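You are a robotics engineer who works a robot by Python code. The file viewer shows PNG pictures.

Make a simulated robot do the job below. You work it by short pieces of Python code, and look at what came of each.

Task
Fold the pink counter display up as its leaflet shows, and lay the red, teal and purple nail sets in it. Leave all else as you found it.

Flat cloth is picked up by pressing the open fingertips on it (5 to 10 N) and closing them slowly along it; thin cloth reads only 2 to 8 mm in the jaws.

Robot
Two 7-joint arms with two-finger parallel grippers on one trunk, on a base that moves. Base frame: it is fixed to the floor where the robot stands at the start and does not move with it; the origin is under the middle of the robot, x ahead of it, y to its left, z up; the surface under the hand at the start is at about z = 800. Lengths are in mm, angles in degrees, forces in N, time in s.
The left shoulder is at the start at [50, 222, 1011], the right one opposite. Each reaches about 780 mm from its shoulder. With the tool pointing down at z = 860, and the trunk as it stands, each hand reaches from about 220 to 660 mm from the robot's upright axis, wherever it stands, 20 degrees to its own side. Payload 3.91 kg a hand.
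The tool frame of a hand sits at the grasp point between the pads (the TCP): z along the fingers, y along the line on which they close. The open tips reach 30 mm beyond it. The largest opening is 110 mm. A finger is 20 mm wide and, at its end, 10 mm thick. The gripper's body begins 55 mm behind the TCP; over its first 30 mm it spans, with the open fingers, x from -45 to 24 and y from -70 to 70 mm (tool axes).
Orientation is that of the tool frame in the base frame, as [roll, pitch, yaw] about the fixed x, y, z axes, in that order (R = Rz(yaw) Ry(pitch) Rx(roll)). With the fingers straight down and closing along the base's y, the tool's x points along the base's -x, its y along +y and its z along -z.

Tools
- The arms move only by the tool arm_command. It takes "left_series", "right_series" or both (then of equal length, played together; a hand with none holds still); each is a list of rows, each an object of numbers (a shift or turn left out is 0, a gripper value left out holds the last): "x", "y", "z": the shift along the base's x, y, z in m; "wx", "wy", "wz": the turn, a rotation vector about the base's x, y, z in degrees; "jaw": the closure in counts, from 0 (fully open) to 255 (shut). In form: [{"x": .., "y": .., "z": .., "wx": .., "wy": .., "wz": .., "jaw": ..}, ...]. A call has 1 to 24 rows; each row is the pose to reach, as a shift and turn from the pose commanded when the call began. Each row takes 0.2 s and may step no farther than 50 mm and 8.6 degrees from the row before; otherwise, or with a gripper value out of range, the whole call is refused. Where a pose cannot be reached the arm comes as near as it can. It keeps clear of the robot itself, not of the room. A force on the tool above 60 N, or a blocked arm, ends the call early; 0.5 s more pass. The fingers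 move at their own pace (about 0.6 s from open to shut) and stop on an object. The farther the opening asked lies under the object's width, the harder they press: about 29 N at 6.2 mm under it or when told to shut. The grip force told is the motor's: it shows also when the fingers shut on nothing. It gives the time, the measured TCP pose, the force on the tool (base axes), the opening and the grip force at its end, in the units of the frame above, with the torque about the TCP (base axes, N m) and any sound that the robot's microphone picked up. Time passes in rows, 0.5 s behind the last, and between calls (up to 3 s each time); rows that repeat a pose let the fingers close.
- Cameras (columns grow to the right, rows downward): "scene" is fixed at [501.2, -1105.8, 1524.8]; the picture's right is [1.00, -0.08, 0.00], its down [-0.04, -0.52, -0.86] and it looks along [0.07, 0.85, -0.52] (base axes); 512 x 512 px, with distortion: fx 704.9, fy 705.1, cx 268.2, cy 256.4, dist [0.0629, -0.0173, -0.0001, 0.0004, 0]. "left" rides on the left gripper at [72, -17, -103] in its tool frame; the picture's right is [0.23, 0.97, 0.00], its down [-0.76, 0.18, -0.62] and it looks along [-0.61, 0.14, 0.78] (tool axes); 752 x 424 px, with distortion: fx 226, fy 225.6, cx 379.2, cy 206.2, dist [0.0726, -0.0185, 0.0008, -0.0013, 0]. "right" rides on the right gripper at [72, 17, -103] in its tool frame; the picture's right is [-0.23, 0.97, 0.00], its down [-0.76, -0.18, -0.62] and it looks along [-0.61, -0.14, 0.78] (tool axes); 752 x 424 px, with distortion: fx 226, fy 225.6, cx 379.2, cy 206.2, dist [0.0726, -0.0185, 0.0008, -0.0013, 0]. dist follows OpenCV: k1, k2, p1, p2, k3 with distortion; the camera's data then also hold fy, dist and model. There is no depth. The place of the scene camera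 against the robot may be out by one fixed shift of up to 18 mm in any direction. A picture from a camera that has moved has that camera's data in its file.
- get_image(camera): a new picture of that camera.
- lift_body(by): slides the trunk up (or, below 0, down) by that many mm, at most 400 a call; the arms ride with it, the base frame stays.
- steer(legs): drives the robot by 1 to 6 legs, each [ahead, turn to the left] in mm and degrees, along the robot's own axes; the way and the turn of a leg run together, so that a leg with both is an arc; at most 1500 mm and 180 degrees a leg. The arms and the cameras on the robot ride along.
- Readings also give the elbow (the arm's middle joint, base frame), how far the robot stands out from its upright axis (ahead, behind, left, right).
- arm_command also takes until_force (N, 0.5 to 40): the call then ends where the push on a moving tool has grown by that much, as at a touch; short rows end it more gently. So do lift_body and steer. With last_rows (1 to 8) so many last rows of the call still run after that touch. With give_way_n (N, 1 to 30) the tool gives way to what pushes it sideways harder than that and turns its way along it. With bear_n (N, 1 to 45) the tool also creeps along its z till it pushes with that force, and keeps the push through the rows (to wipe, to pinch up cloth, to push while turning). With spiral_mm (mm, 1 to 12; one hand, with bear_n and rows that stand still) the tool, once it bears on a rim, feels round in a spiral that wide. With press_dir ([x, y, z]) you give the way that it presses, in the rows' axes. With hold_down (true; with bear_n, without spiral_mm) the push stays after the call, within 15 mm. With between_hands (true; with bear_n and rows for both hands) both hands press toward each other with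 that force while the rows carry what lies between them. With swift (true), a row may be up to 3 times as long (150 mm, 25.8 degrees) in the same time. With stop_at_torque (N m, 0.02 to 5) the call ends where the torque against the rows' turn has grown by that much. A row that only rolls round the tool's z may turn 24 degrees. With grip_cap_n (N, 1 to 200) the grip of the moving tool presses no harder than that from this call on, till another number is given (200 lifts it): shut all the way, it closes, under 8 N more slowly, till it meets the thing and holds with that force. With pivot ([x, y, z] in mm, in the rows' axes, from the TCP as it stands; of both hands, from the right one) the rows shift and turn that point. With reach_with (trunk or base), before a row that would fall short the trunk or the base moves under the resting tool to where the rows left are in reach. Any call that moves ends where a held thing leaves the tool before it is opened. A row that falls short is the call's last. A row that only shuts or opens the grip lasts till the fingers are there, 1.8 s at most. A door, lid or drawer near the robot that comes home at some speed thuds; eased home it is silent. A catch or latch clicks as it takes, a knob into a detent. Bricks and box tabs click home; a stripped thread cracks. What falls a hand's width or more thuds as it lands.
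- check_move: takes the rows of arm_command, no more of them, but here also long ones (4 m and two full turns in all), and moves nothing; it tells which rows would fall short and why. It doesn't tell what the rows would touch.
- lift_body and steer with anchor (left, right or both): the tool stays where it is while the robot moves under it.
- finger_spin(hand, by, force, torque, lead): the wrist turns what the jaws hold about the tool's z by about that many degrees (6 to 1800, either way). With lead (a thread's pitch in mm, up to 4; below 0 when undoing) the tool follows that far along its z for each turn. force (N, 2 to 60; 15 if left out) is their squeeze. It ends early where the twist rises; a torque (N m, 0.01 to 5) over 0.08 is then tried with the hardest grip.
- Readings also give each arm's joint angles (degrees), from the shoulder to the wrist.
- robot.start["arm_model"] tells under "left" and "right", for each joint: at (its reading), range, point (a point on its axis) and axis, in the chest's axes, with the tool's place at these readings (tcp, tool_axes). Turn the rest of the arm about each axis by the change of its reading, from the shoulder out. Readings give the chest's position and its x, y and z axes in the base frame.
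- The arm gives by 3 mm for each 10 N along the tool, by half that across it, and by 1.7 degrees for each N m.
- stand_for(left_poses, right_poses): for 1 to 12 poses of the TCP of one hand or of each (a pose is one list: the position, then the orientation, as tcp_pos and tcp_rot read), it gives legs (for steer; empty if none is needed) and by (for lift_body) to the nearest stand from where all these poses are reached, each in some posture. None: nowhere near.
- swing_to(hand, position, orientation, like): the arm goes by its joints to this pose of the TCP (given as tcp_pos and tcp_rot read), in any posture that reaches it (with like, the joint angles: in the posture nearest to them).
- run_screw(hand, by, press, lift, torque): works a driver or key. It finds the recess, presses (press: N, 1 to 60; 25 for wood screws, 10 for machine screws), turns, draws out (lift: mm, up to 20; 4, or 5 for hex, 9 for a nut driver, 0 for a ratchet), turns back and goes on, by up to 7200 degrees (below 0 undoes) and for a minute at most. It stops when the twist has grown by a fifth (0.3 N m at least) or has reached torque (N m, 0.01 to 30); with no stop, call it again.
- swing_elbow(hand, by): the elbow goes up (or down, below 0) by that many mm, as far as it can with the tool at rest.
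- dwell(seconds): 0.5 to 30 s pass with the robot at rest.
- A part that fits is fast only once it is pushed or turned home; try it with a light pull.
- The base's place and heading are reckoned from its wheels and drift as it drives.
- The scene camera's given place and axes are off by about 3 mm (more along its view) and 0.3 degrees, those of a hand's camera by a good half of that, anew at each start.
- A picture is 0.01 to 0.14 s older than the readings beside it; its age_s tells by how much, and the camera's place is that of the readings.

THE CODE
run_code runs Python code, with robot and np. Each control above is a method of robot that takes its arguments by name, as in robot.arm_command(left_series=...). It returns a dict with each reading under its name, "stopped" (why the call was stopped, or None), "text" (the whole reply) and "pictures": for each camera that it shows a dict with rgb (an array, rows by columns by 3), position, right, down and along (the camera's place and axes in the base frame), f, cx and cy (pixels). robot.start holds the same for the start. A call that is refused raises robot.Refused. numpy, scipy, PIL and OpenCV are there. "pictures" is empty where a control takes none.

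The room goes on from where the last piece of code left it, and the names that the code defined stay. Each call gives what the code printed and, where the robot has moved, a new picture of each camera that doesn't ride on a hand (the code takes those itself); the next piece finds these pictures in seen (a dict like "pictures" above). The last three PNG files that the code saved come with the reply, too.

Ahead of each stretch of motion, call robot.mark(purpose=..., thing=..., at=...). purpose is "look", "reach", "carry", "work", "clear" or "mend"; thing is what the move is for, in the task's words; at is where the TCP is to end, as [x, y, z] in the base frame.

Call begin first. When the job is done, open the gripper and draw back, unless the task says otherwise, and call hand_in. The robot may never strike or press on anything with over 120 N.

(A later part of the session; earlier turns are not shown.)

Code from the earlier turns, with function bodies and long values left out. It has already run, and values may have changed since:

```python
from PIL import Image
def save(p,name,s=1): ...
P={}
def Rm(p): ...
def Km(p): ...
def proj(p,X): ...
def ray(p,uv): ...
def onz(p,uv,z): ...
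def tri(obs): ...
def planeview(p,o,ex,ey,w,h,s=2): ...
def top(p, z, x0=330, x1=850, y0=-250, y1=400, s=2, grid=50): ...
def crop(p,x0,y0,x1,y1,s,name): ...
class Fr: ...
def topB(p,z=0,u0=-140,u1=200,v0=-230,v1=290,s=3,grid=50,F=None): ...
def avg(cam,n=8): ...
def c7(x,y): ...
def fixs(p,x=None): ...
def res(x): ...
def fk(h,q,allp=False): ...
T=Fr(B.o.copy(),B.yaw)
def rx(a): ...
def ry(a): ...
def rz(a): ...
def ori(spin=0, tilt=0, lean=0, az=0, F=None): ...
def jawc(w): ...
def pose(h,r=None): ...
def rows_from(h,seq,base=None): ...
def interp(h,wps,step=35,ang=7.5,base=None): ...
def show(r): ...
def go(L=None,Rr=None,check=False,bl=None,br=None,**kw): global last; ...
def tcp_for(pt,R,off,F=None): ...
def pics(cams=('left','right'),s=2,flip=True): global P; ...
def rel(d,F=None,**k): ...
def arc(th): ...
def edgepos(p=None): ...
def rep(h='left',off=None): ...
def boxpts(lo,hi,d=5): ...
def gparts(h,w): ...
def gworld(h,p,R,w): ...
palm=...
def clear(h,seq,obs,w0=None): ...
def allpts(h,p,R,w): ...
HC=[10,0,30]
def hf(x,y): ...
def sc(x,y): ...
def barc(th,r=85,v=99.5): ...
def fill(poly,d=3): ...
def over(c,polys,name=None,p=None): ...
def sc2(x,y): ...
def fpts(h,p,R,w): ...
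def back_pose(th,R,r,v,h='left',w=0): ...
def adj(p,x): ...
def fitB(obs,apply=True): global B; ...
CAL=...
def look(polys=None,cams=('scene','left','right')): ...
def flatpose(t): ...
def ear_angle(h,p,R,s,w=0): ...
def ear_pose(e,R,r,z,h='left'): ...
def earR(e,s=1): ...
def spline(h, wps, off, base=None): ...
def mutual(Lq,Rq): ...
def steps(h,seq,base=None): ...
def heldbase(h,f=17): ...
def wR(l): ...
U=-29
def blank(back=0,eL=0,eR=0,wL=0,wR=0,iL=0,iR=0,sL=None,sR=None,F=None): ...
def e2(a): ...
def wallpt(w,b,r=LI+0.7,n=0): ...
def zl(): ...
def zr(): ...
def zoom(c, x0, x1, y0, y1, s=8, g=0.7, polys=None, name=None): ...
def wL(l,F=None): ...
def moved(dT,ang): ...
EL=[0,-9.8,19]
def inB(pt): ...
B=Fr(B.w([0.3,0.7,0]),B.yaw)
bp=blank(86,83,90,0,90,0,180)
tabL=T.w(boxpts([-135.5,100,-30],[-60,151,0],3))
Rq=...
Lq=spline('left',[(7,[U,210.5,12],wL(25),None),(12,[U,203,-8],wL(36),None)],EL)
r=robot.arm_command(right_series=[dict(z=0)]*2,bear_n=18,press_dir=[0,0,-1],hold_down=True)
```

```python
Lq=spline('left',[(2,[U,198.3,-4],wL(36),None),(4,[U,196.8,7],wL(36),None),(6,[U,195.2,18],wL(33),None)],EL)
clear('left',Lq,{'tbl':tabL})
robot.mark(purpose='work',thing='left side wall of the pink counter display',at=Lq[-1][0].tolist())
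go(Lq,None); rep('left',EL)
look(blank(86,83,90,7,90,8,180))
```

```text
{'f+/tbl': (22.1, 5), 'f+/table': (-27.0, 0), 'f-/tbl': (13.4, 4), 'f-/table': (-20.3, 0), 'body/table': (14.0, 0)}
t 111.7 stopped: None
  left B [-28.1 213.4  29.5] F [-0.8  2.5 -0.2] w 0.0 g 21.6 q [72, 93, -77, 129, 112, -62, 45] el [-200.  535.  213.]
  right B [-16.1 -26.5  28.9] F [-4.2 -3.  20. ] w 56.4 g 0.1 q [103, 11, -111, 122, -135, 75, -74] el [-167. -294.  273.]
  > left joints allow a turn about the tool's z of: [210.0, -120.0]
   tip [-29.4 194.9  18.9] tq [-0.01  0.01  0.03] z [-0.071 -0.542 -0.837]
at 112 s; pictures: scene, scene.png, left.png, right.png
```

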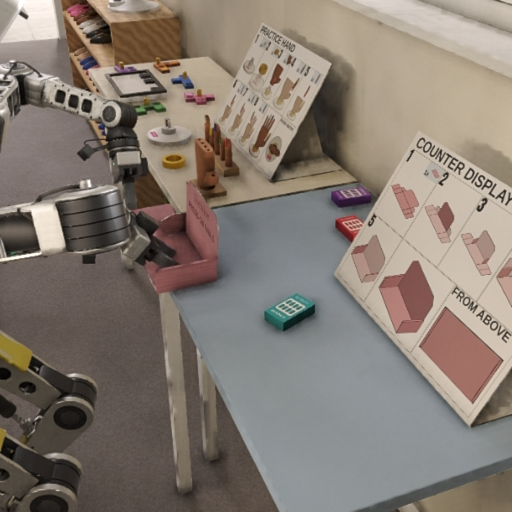

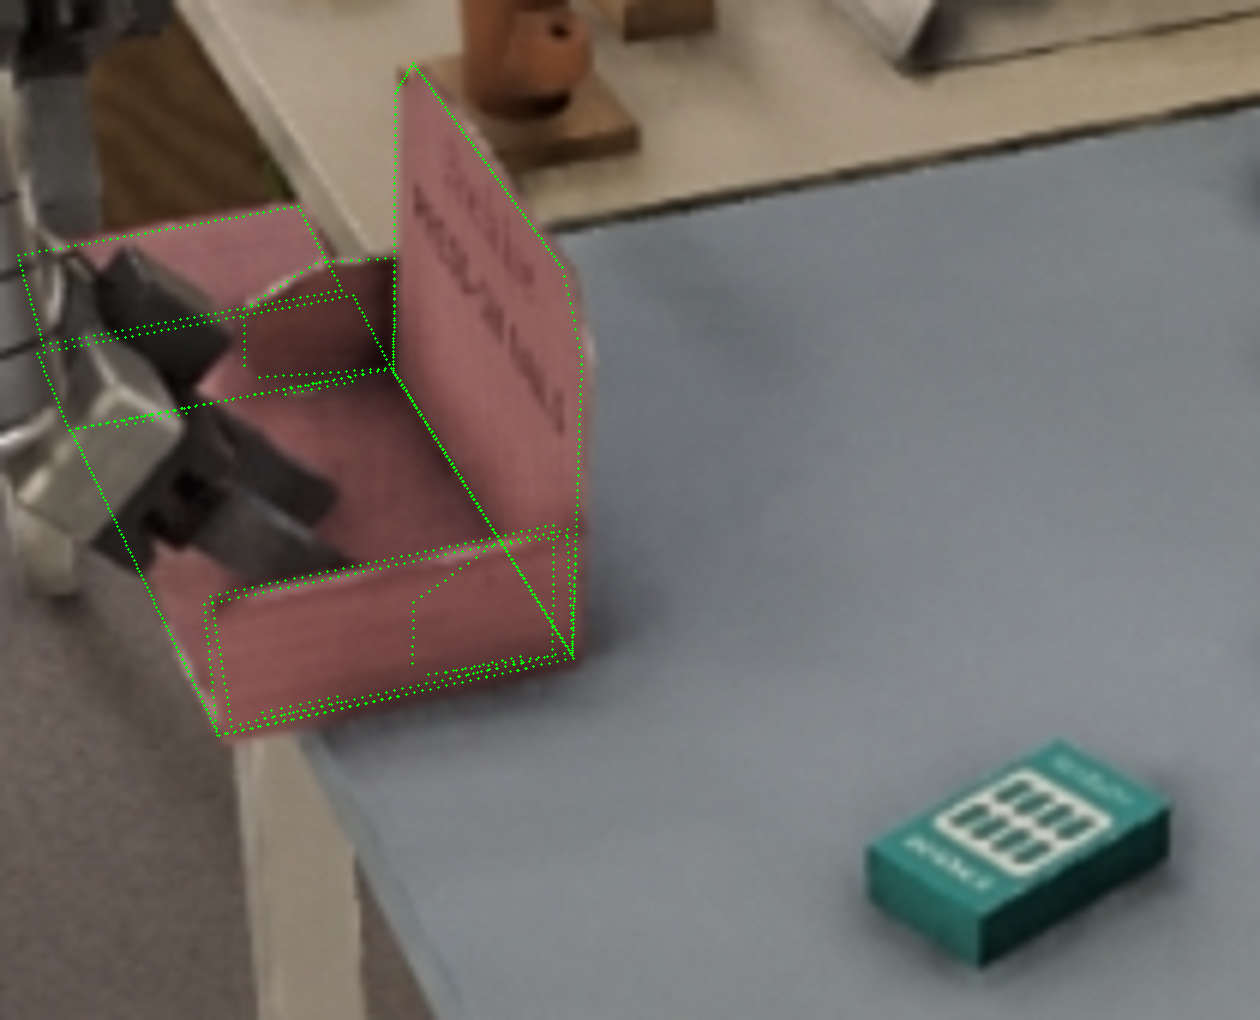

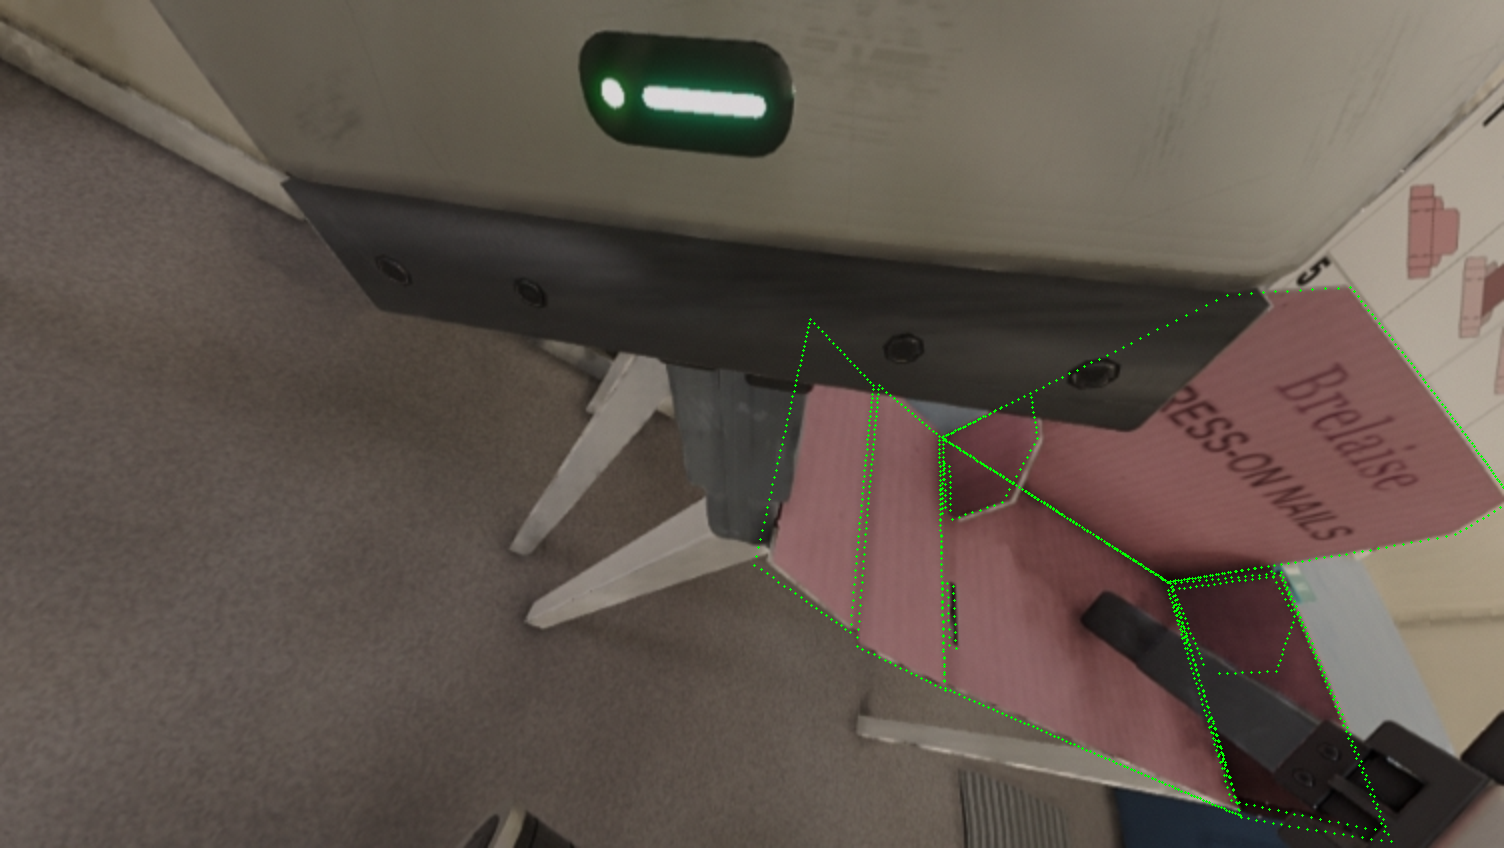

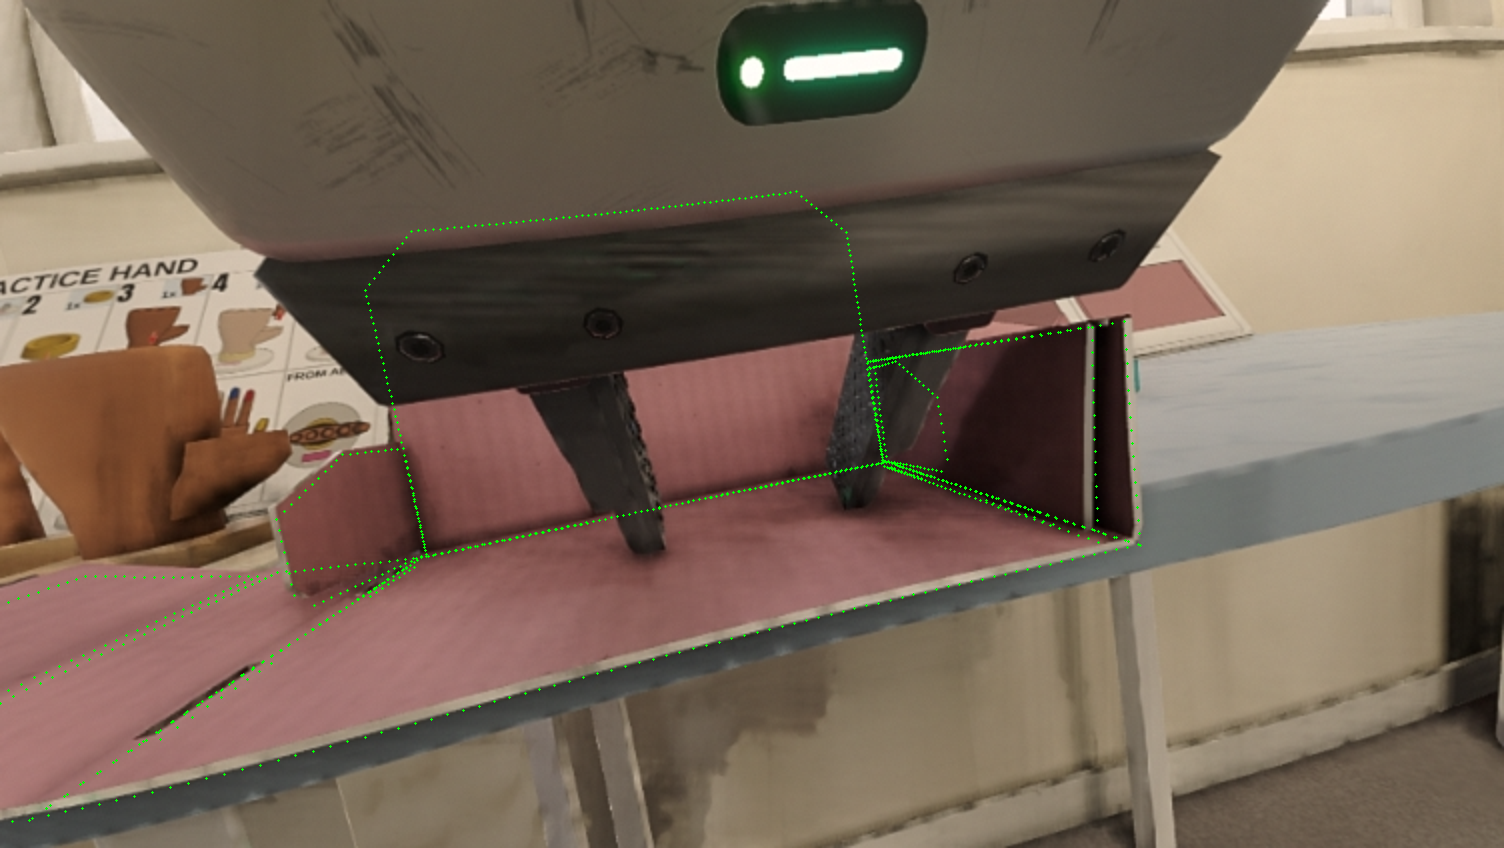

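```python
def onu(p,uv,u):
    d=ray(p,uv)@B.R; o=B.l(p['position']); return o+d*(u-o[0])/d[0]
print('front corner',onu(P['left'],hf(769,562),-51.5),'step',onu(P['left'],hf(859,645),-57),'slot',onu(P['left'],hf(954,647),-41.5))
print('rear corner',onu(P['right'],hf(75,563),51.5))
p,R=pose('left'); X=onu(P['left'],hf(769,562),-51.5); print('edge in tool',R.T@(B.w([-29,X[1],X[2]])-p))
zoom('left',340,450,220,340,8,name='c')
```

```text
front corner [-51.5        196.21336256  26.05500986] step [-57.         147.80692713   8.74885008] slot [-41.5         95.81208853   2.30854964]
rear corner [ 51.5        198.5599707   24.98780376]
edge in tool [  0.01964014 -12.56965341  12.27868104]
at 112 s; pictures: c.png
```

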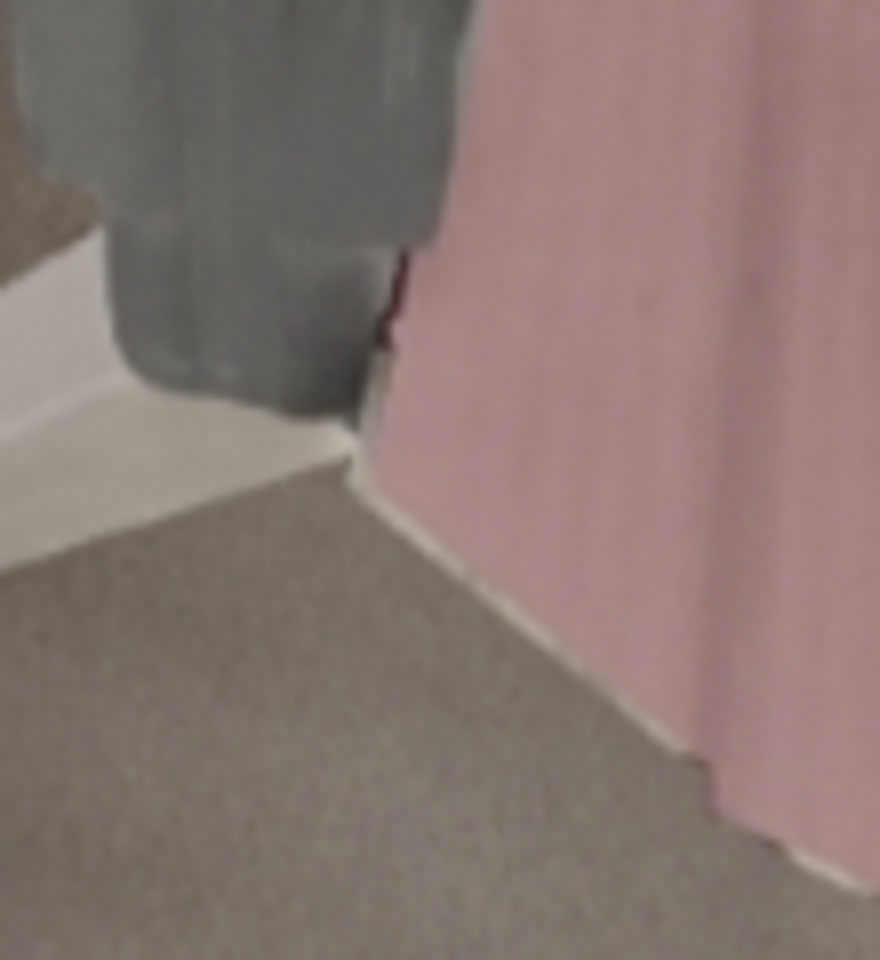

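```python
E2=[0,-11.3,13.5]
p,R=pose('left'); E0=B.l(p+R@E2); print(E0,wallpt(9.5,10))
Lq=[]
for w,b,l,up in [(10,16,30,0.2),(10,24,24,0.4),(10.5,33,17,0.6),(10.5,42,10,0.8),(11,52,4,1),(11,62,1,1),(11,70,0,1)]:
    d=wallpt(w,b)-wallpt(9.5,10); R=wL(l)
    Lq.append((tcp_for([E0[0],E0[1]+d[0],E0[2]+d[1]+up],R,E2),R,None))
steps('left',Lq)
robot.mark(purpose='work',thing='left side wall of the pink counter display',at=Lq[-1][0].tolist())
go(Lq,None); rep('left',E2); print(wallpt(12,70)); rep('right',HC)
look(blank(86,83,90,12,90,70,180))
```

```text
[-29.06257451 196.61593585  24.34093731] [196.14774768  25.81452376]
max step 11 7.0 rows 7
t 114.2 stopped: None
  left B [-26.8 166.3  71.5] F [-0.3  0.8  0.9] w 0.0 g 21.8 q [88, 61, -77, 126, 100, -100, 84] el [-68. 449. 208.]
  right B [-16.  -26.5  28.9] F [-4.3 -2.5 18.4] w 56.4 g 0.1 q [103, 11, -111, 122, -135, 75, -74] el [-167. -294.  273.]
  > left joints allow a turn about the tool's z of: [250.0, -90.0]
   tip [-27.7 155.   58.1] tq [ 0.03  0.02 -0.02] z [-0.07  -0.002 -0.998]
[155.73035304  61.53861231]
   tip [ -1.8 -26.4   0.6] tq [-0.09 -0.16 -0.01] z [ 0.708  0.002 -0.706]
at 114 s; pictures: scene, scene.png, left.png, right.png
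```

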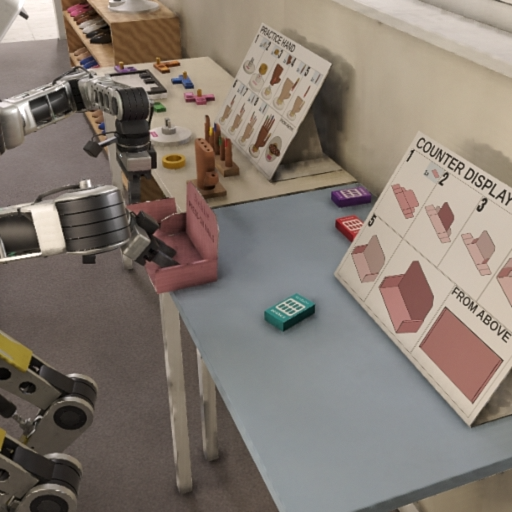

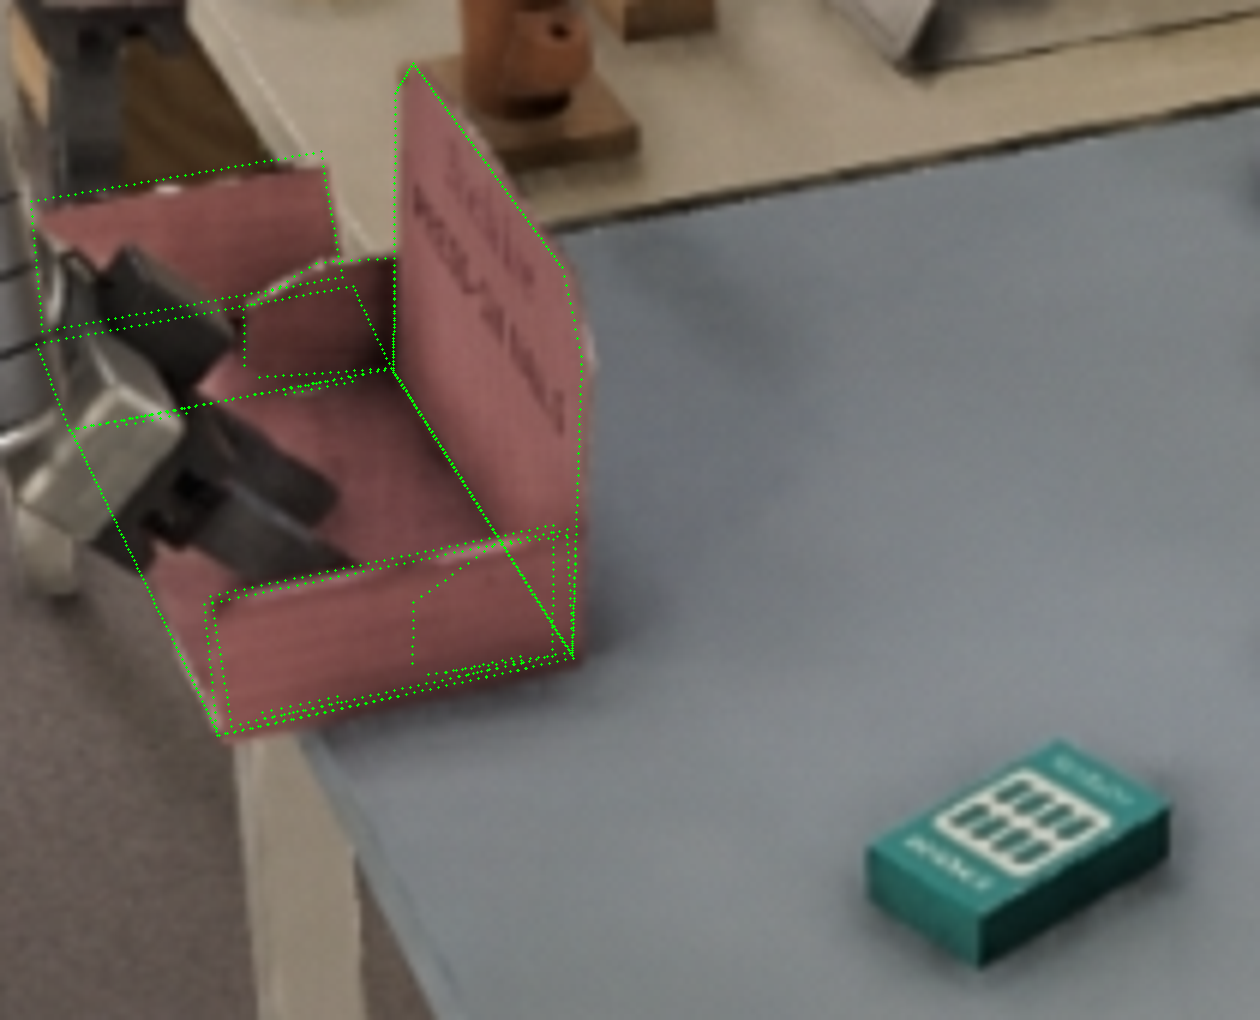

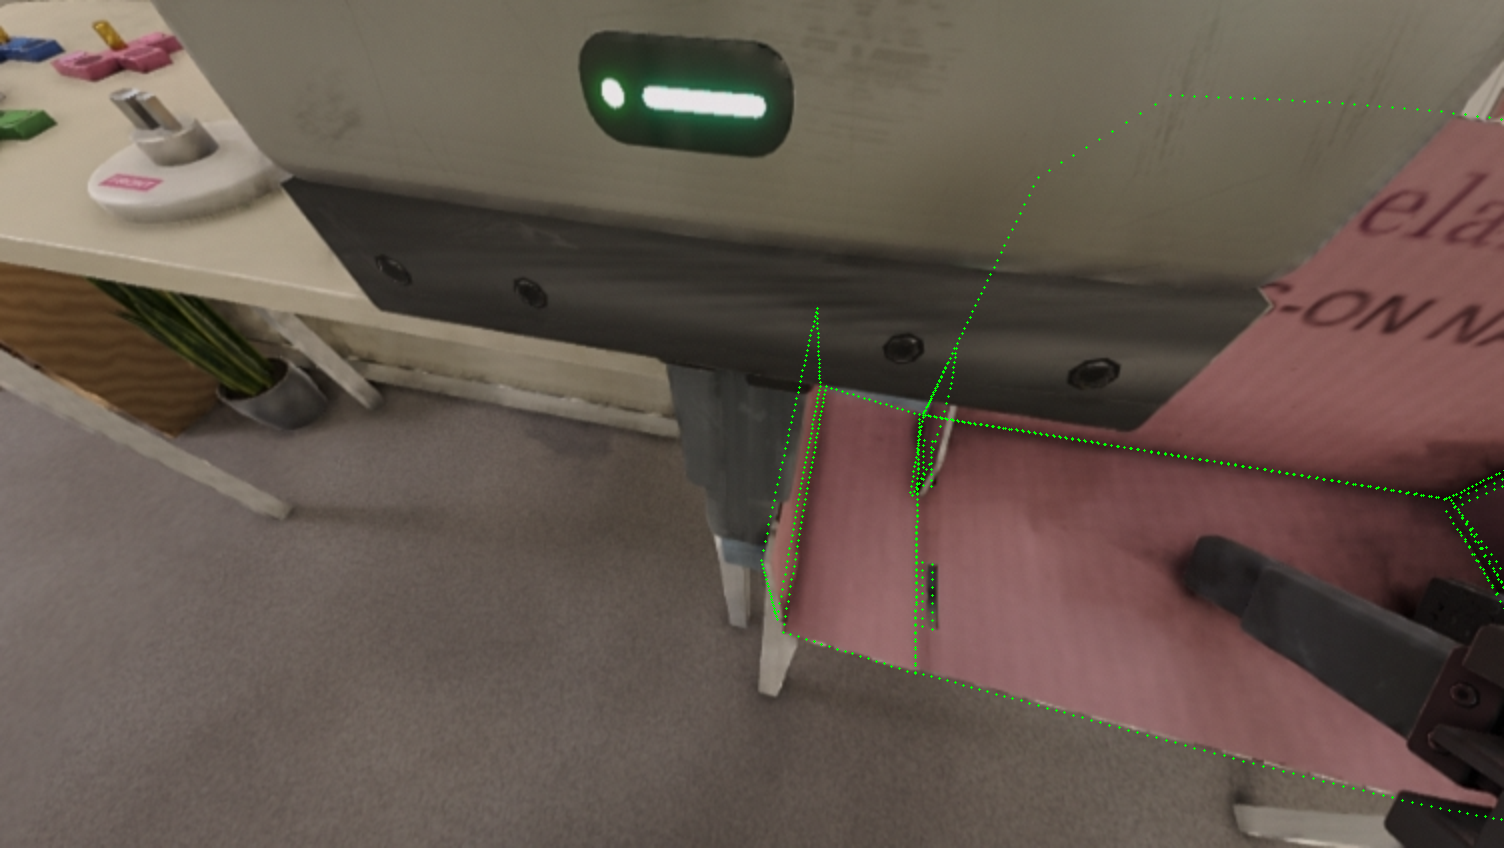

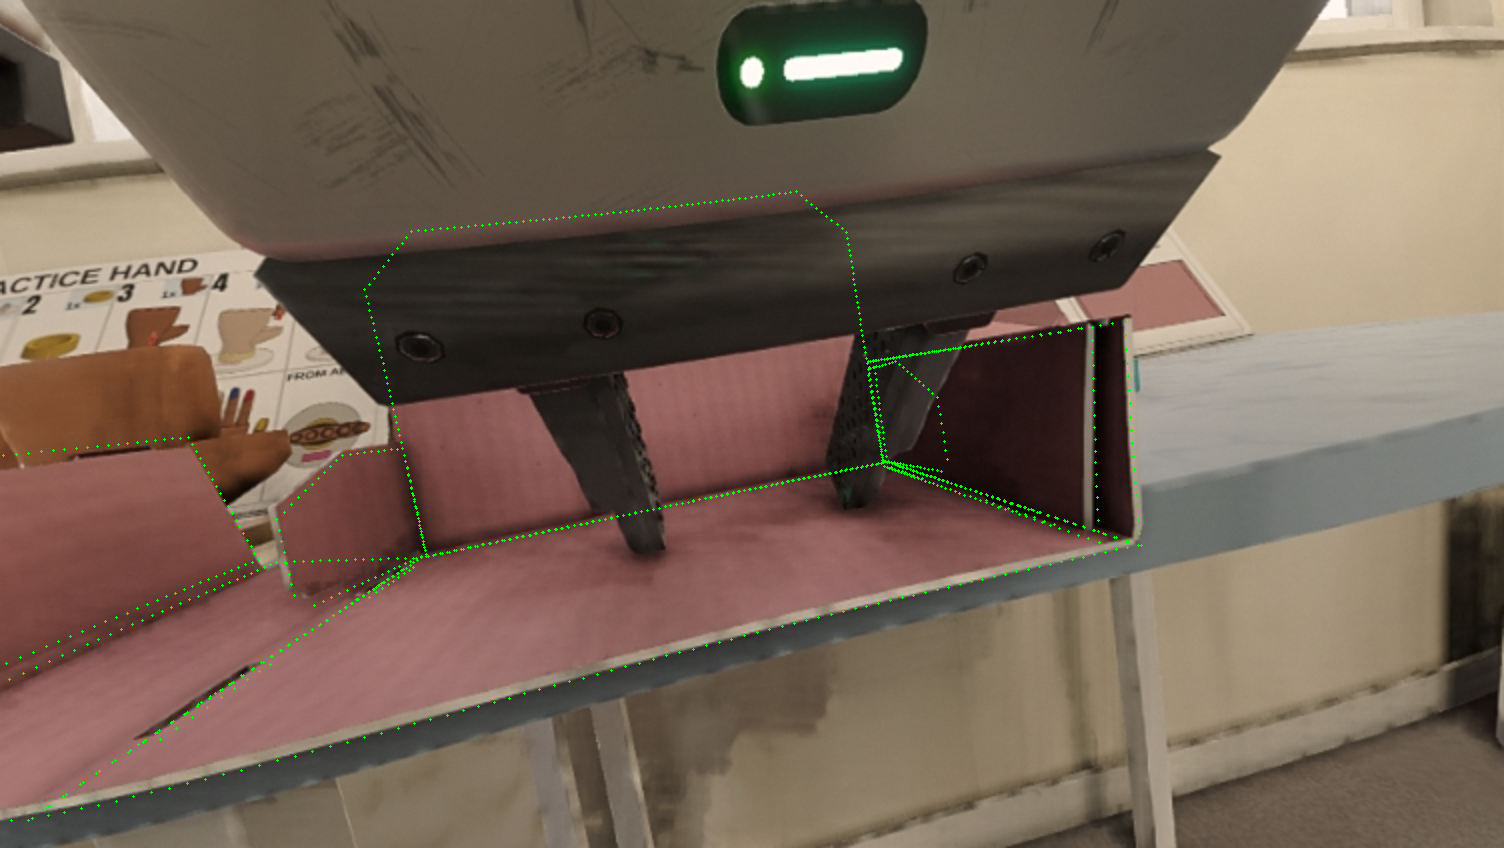

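```python
B=Fr(B.w([0,-0.9,0]),B.yaw)
CL=[0,-5.5,25.5]
R=wL(0); rep('left',CL)
u0=B.l(pose('left')[0]+R@CL)[0]
def rollq(wb):
    out=[]
    for w,b in wb:
        q=wallpt(w,b,39-4.4*np.radians(w+b-90),5.25)
        out.append((tcp_for([u0,q[0]-1,q[1]],R,CL),R,None))
    return out
Lq=[(tcp_for([u0,157,44],R,CL),R,None),(tcp_for([u0,153,42.5],R,CL),R,None)]+rollq([(6,89),(15,87),(27,86),(39,86),(50,86)])
Lq2=rollq([(62,86),(72,87),(80,88),(85,90)])
print([B.l(q[0]+R@CL).round(1).tolist() for q in Lq+Lq2])
clear('left',Lq+Lq2,{'back':fill(blank(90)['back']),'R':allpts('right',*pose('right'),56)})
r=go(Lq+Lq2,None,check=True)
if 'every row is in reach' in r['text']:
    robot.mark(purpose='work',thing='left side wall of the pink counter display',at=Lq2[-1][0].tolist())
    go(Lq,None); rep('left',CL)
    look(blank(84,85,90,50,90,86,180))
```

```text
tip [-28.6 161.7  46.1] tq [ 0.03  0.02 -0.02] z [-0.07  -0.002 -0.998]
[[-28.6, 157.0, 44.0], [-28.6, 153.0, 42.5], [-28.6, 150.4, 47.8], [-28.6, 144.0, 54.8], [-28.6, 132.8, 62.4], [-28.6, 119.8, 67.3], [-28.6, 107.3, 69.5], [-28.6, 93.7, 69.2], [-28.6, 82.3, 66.4], [-28.6, 73.8, 62.7], [-28.6, 68.7, 59.1]]
{'f+/R': (43.3, 10), 'f+/table': (37.3, 1), 'f-/R': (25.8, 10), 'f-/table': (37.3, 1), 'body/back': (40.1, 10), 'body/R': (24.4, 10), 'cam/R': (27.0, 10)}
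every row is in reach
t 116.1 stopped: None
  left B [-26.  113.7  95.1] F [0.1 0.2 1.4] w 0.0 g 21.8 q [91, 49, -76, 120, 103, -102, 91] el [-31. 397. 220.]
  right B [-16.  -25.6  28.9] F [-3.7 -1.9 18.3] w 56.4 g 0.3 q [103, 11, -111, 122, -135, 75, -74] el [-167. -293.  273.]
  > left joints allow a turn about the tool's z of: [260.0, -80.0]
   tip [-27.8 108.2  69.7] tq [-0.01  0.01  0.03] z [-0.07  -0.    -0.998]
at 116 s; pictures: scene, scene.png, left.png, right.png
```

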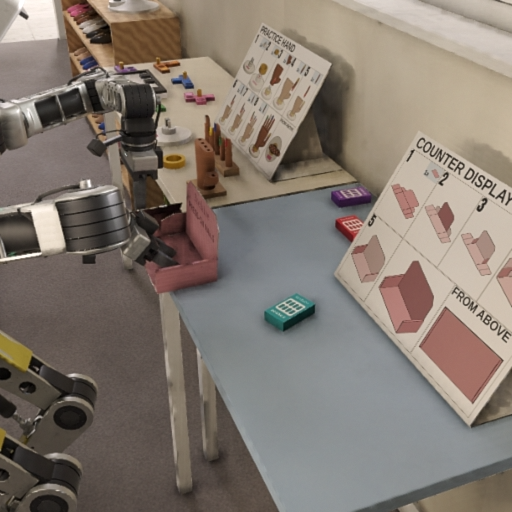

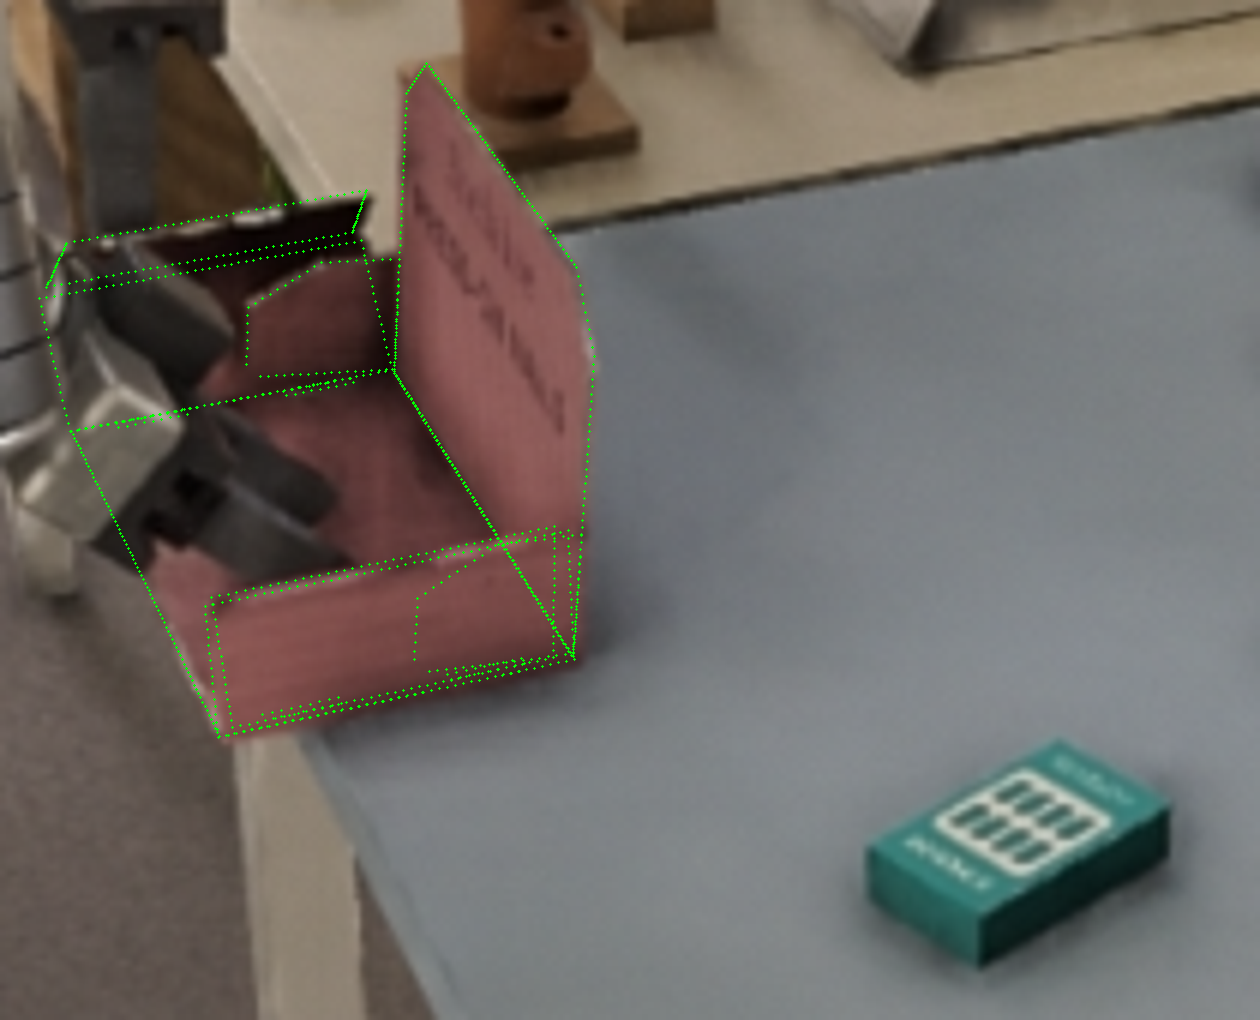

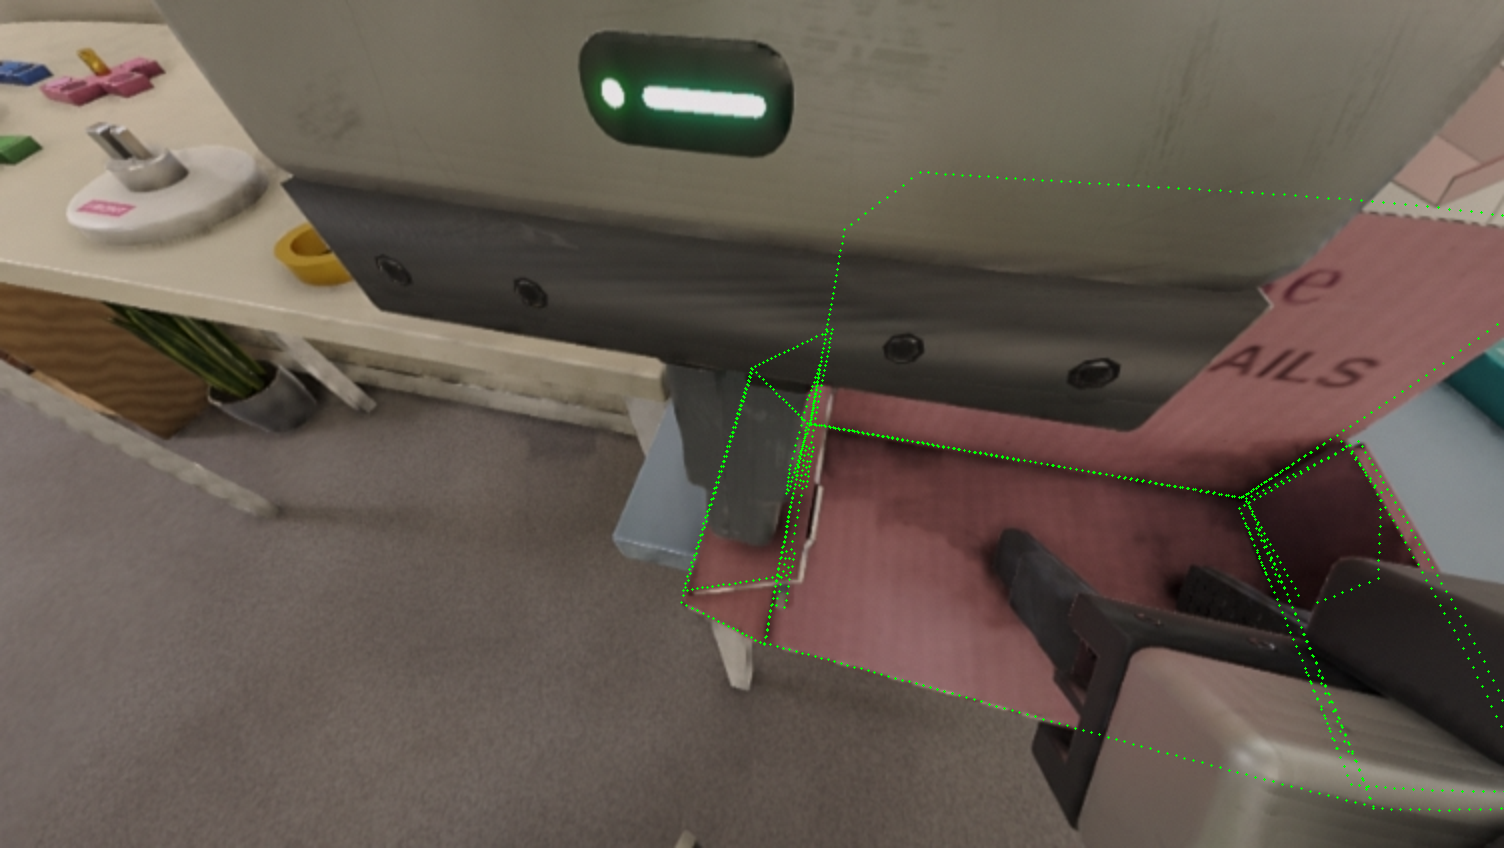

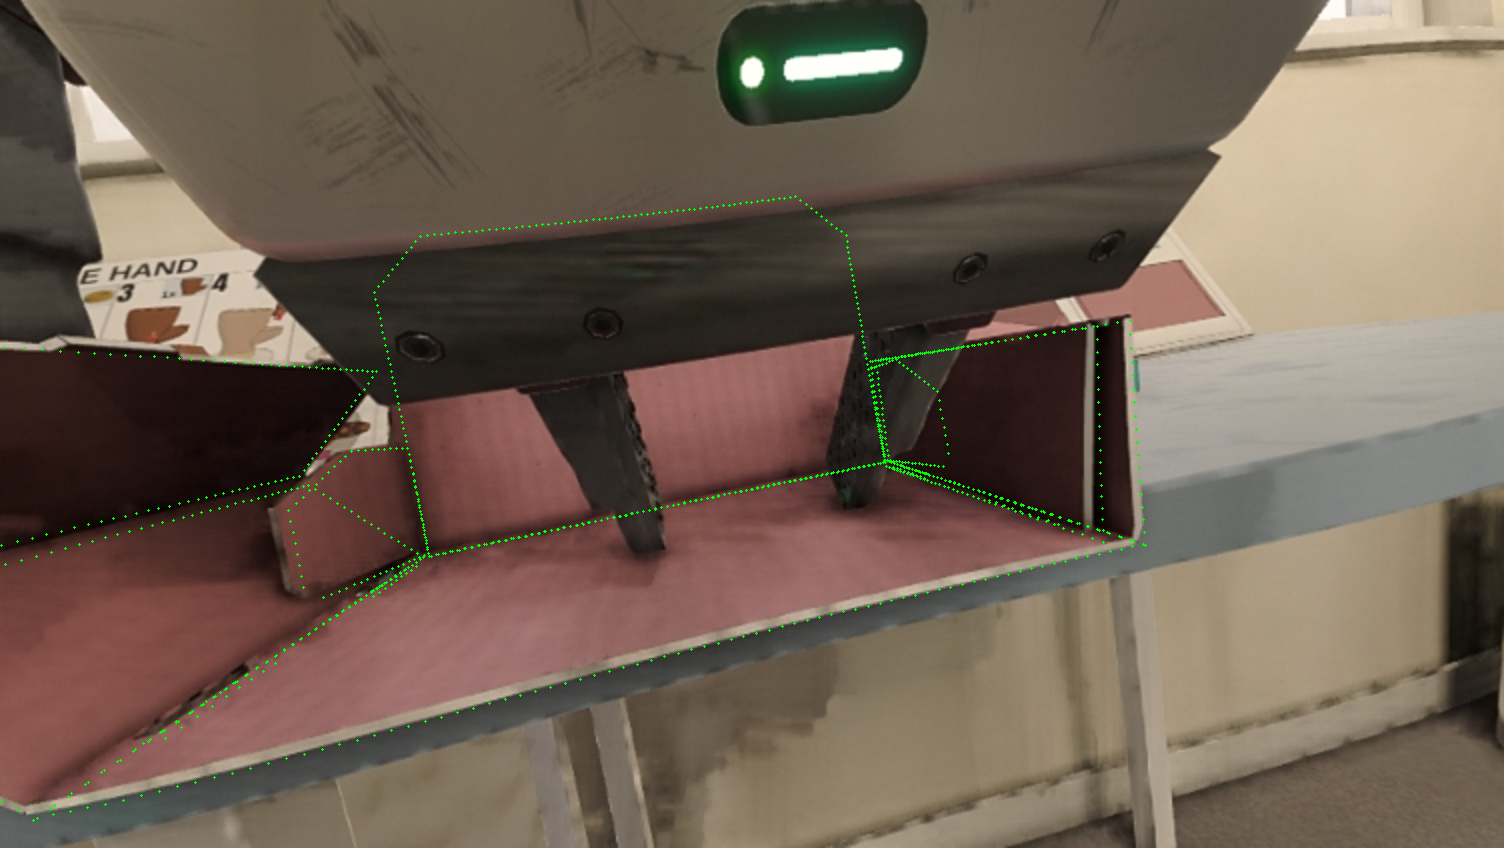

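```python
go(Lq2,None); rep('left',CL)
look(blank(85,88,90,85,90,90,180))
```

```text
t 117.4 stopped: None
  left B [-29.4  73.3  84.2] F [-1.4  0.   0.8] w 0.0 g 21.5 q [91, 41, -78, 117, 101, -100, 94] el [-15. 358. 221.]
  right B [-15.9 -25.6  28.9] F [-4.8 -1.9 18.2] w 56.4 g 0.1 q [104, 11, -111, 122, -135, 75, -74] el [-167. -293.  273.]
  > left joints allow a turn about the tool's z of: [260.0, -80.0]
   tip [-31.2  67.7  58.8] tq [ 0.01  0.01 -0.02] z [-0.07  -0.002 -0.998]
at 117 s; pictures: scene, scene.png, left.png, right.png
```

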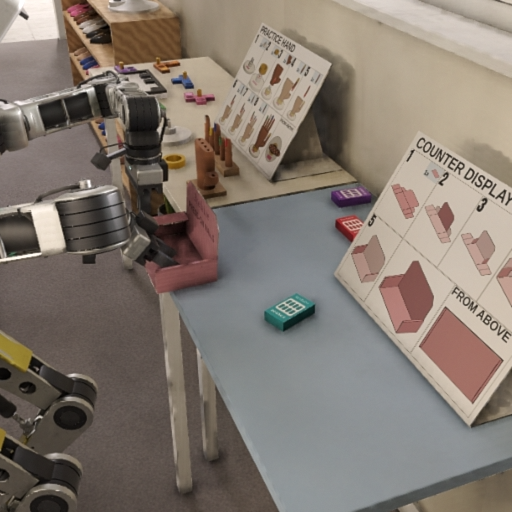

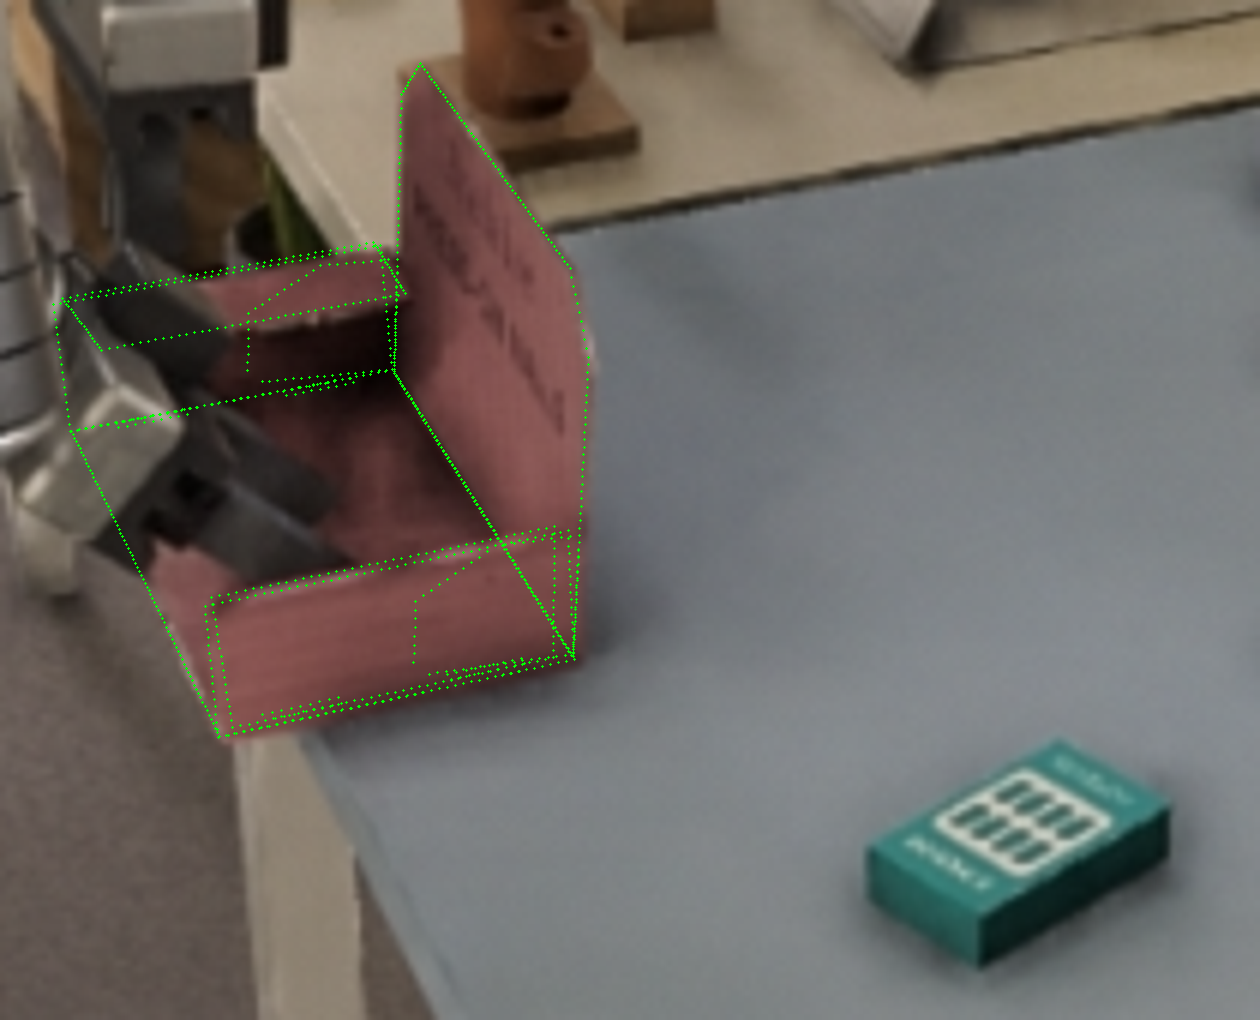

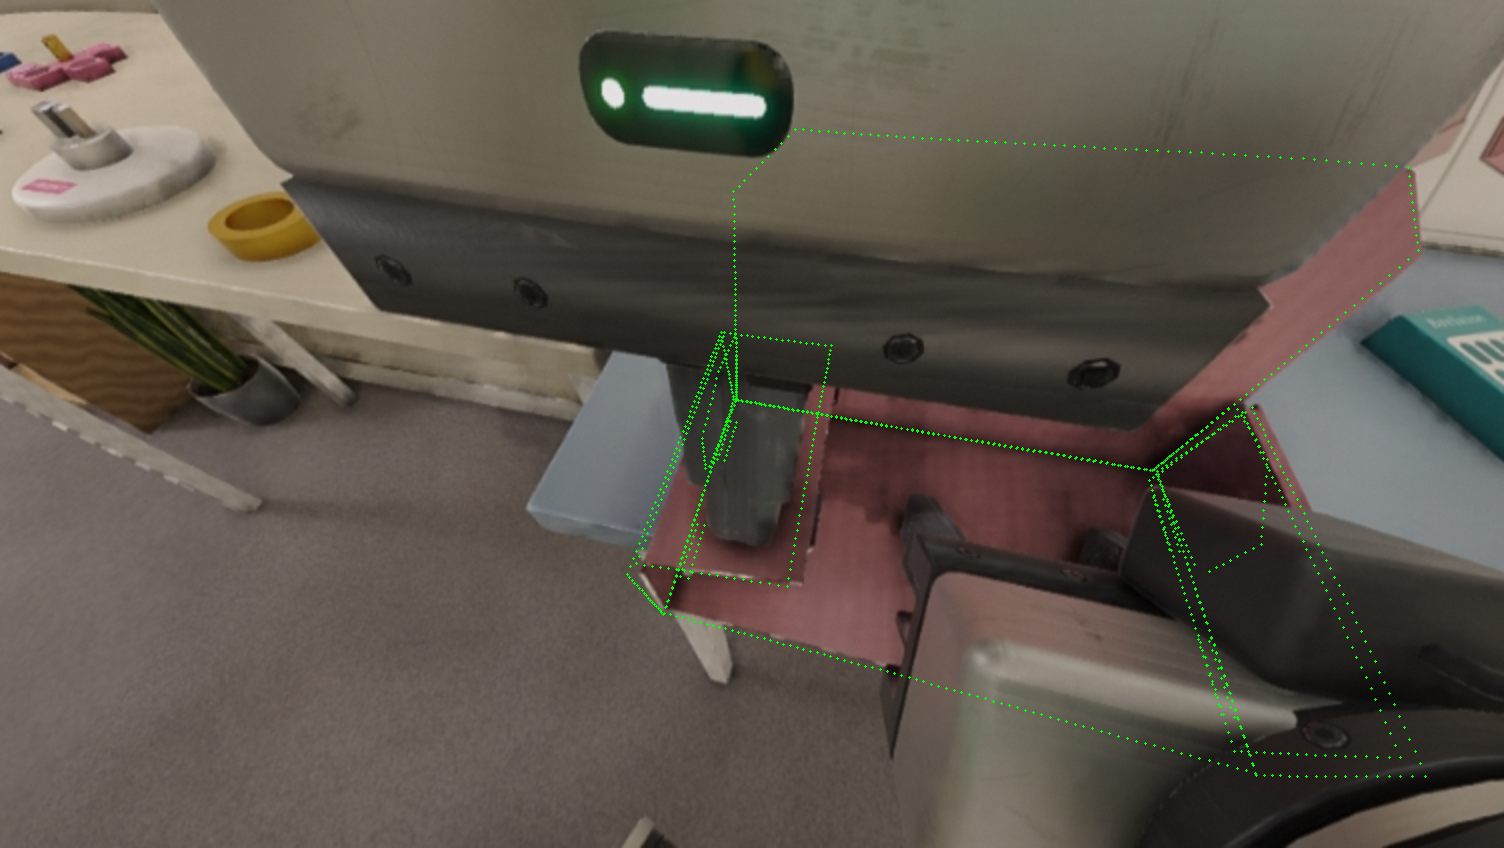

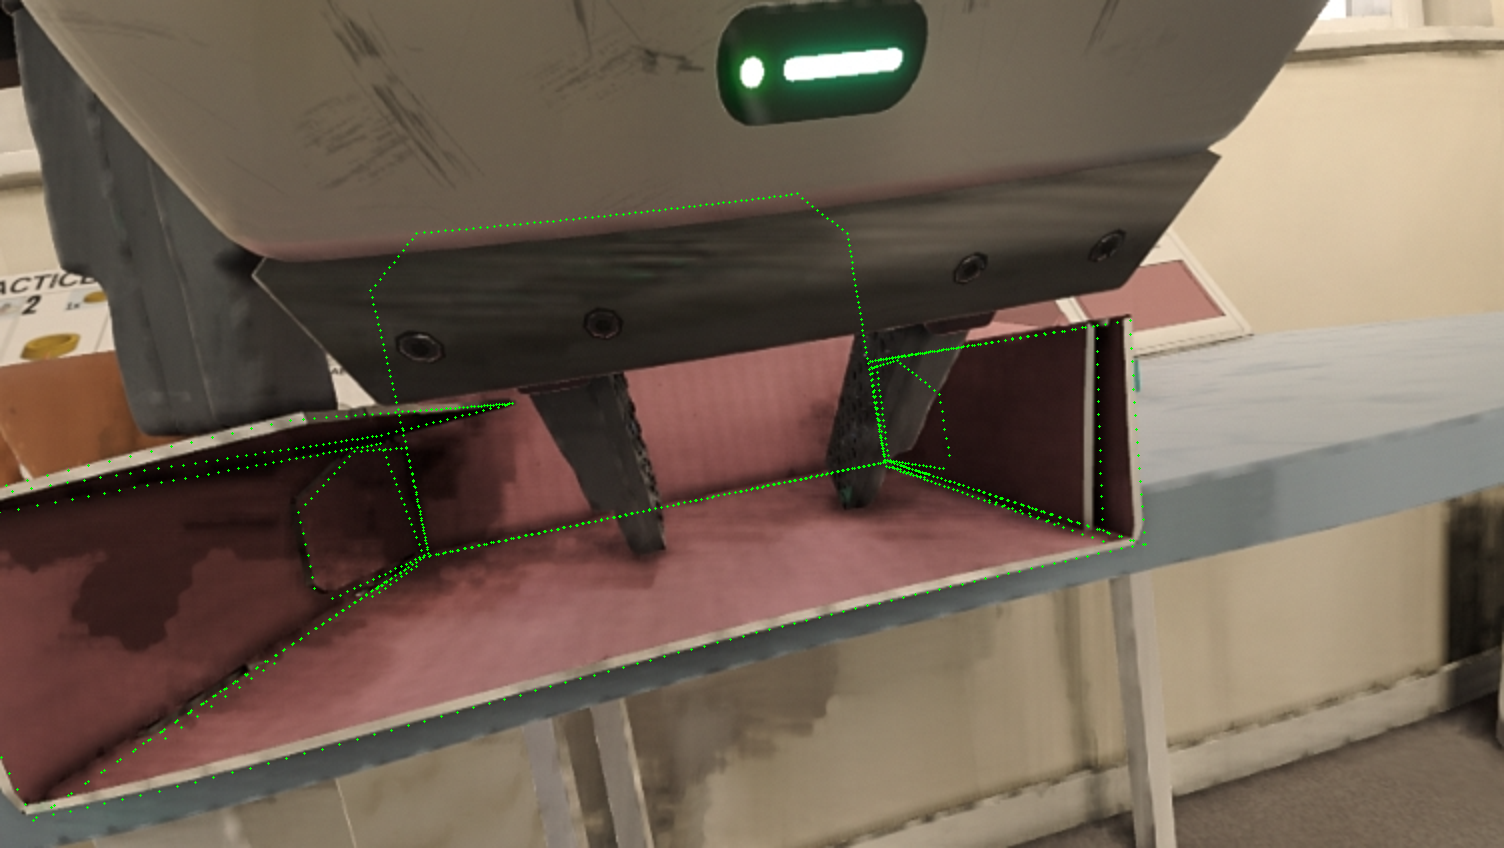

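```python
p,R=pose('left')
rows=[rel([0,w/2-d,z],jaw=jawc(w)) for w,d,z in [(13,0,0),(19,0.3,0),(25,0.6,0),(31,1,-0.5),(37,1.5,-1),(37,2,-4),(37,2,-11),(37,1.5,-19),(37,0.5,-26)]]
robot.mark(purpose='work',thing='left inner wall of the pink counter display',at=(p+B.R@[0,18,-26]).tolist())
r=robot.arm_command(left_series=rows); last=r; show(r); rep('left',[0,-18.5,30])
look(blank(85,88,90,87,90,130,180),cams=('left','right'))
```

```text
t 119.5 stopped: None
  left B [-28.4  91.8  76.9] F [-6.1 -0.5 43.2] w 37.1 g 0.6 q [90, 45, -78, 120, 99, -100, 93] el [-23. 375. 214.]
  right B [-16.1 -25.5  28.8] F [ 0.8 -0.7 17.7] w 56.4 g 0.1 q [103, 11, -111, 122, -136, 75, -74] el [-171. -292.  270.]
  > left joints allow a turn about the tool's z of: [260.0, -80.0]
   tip [-30.   73.5  46.8] tq [ 0.73 -0.17  0.08] z [-0.052  0.007 -0.999]
at 120 s; pictures: scene, left.png, right.png
```

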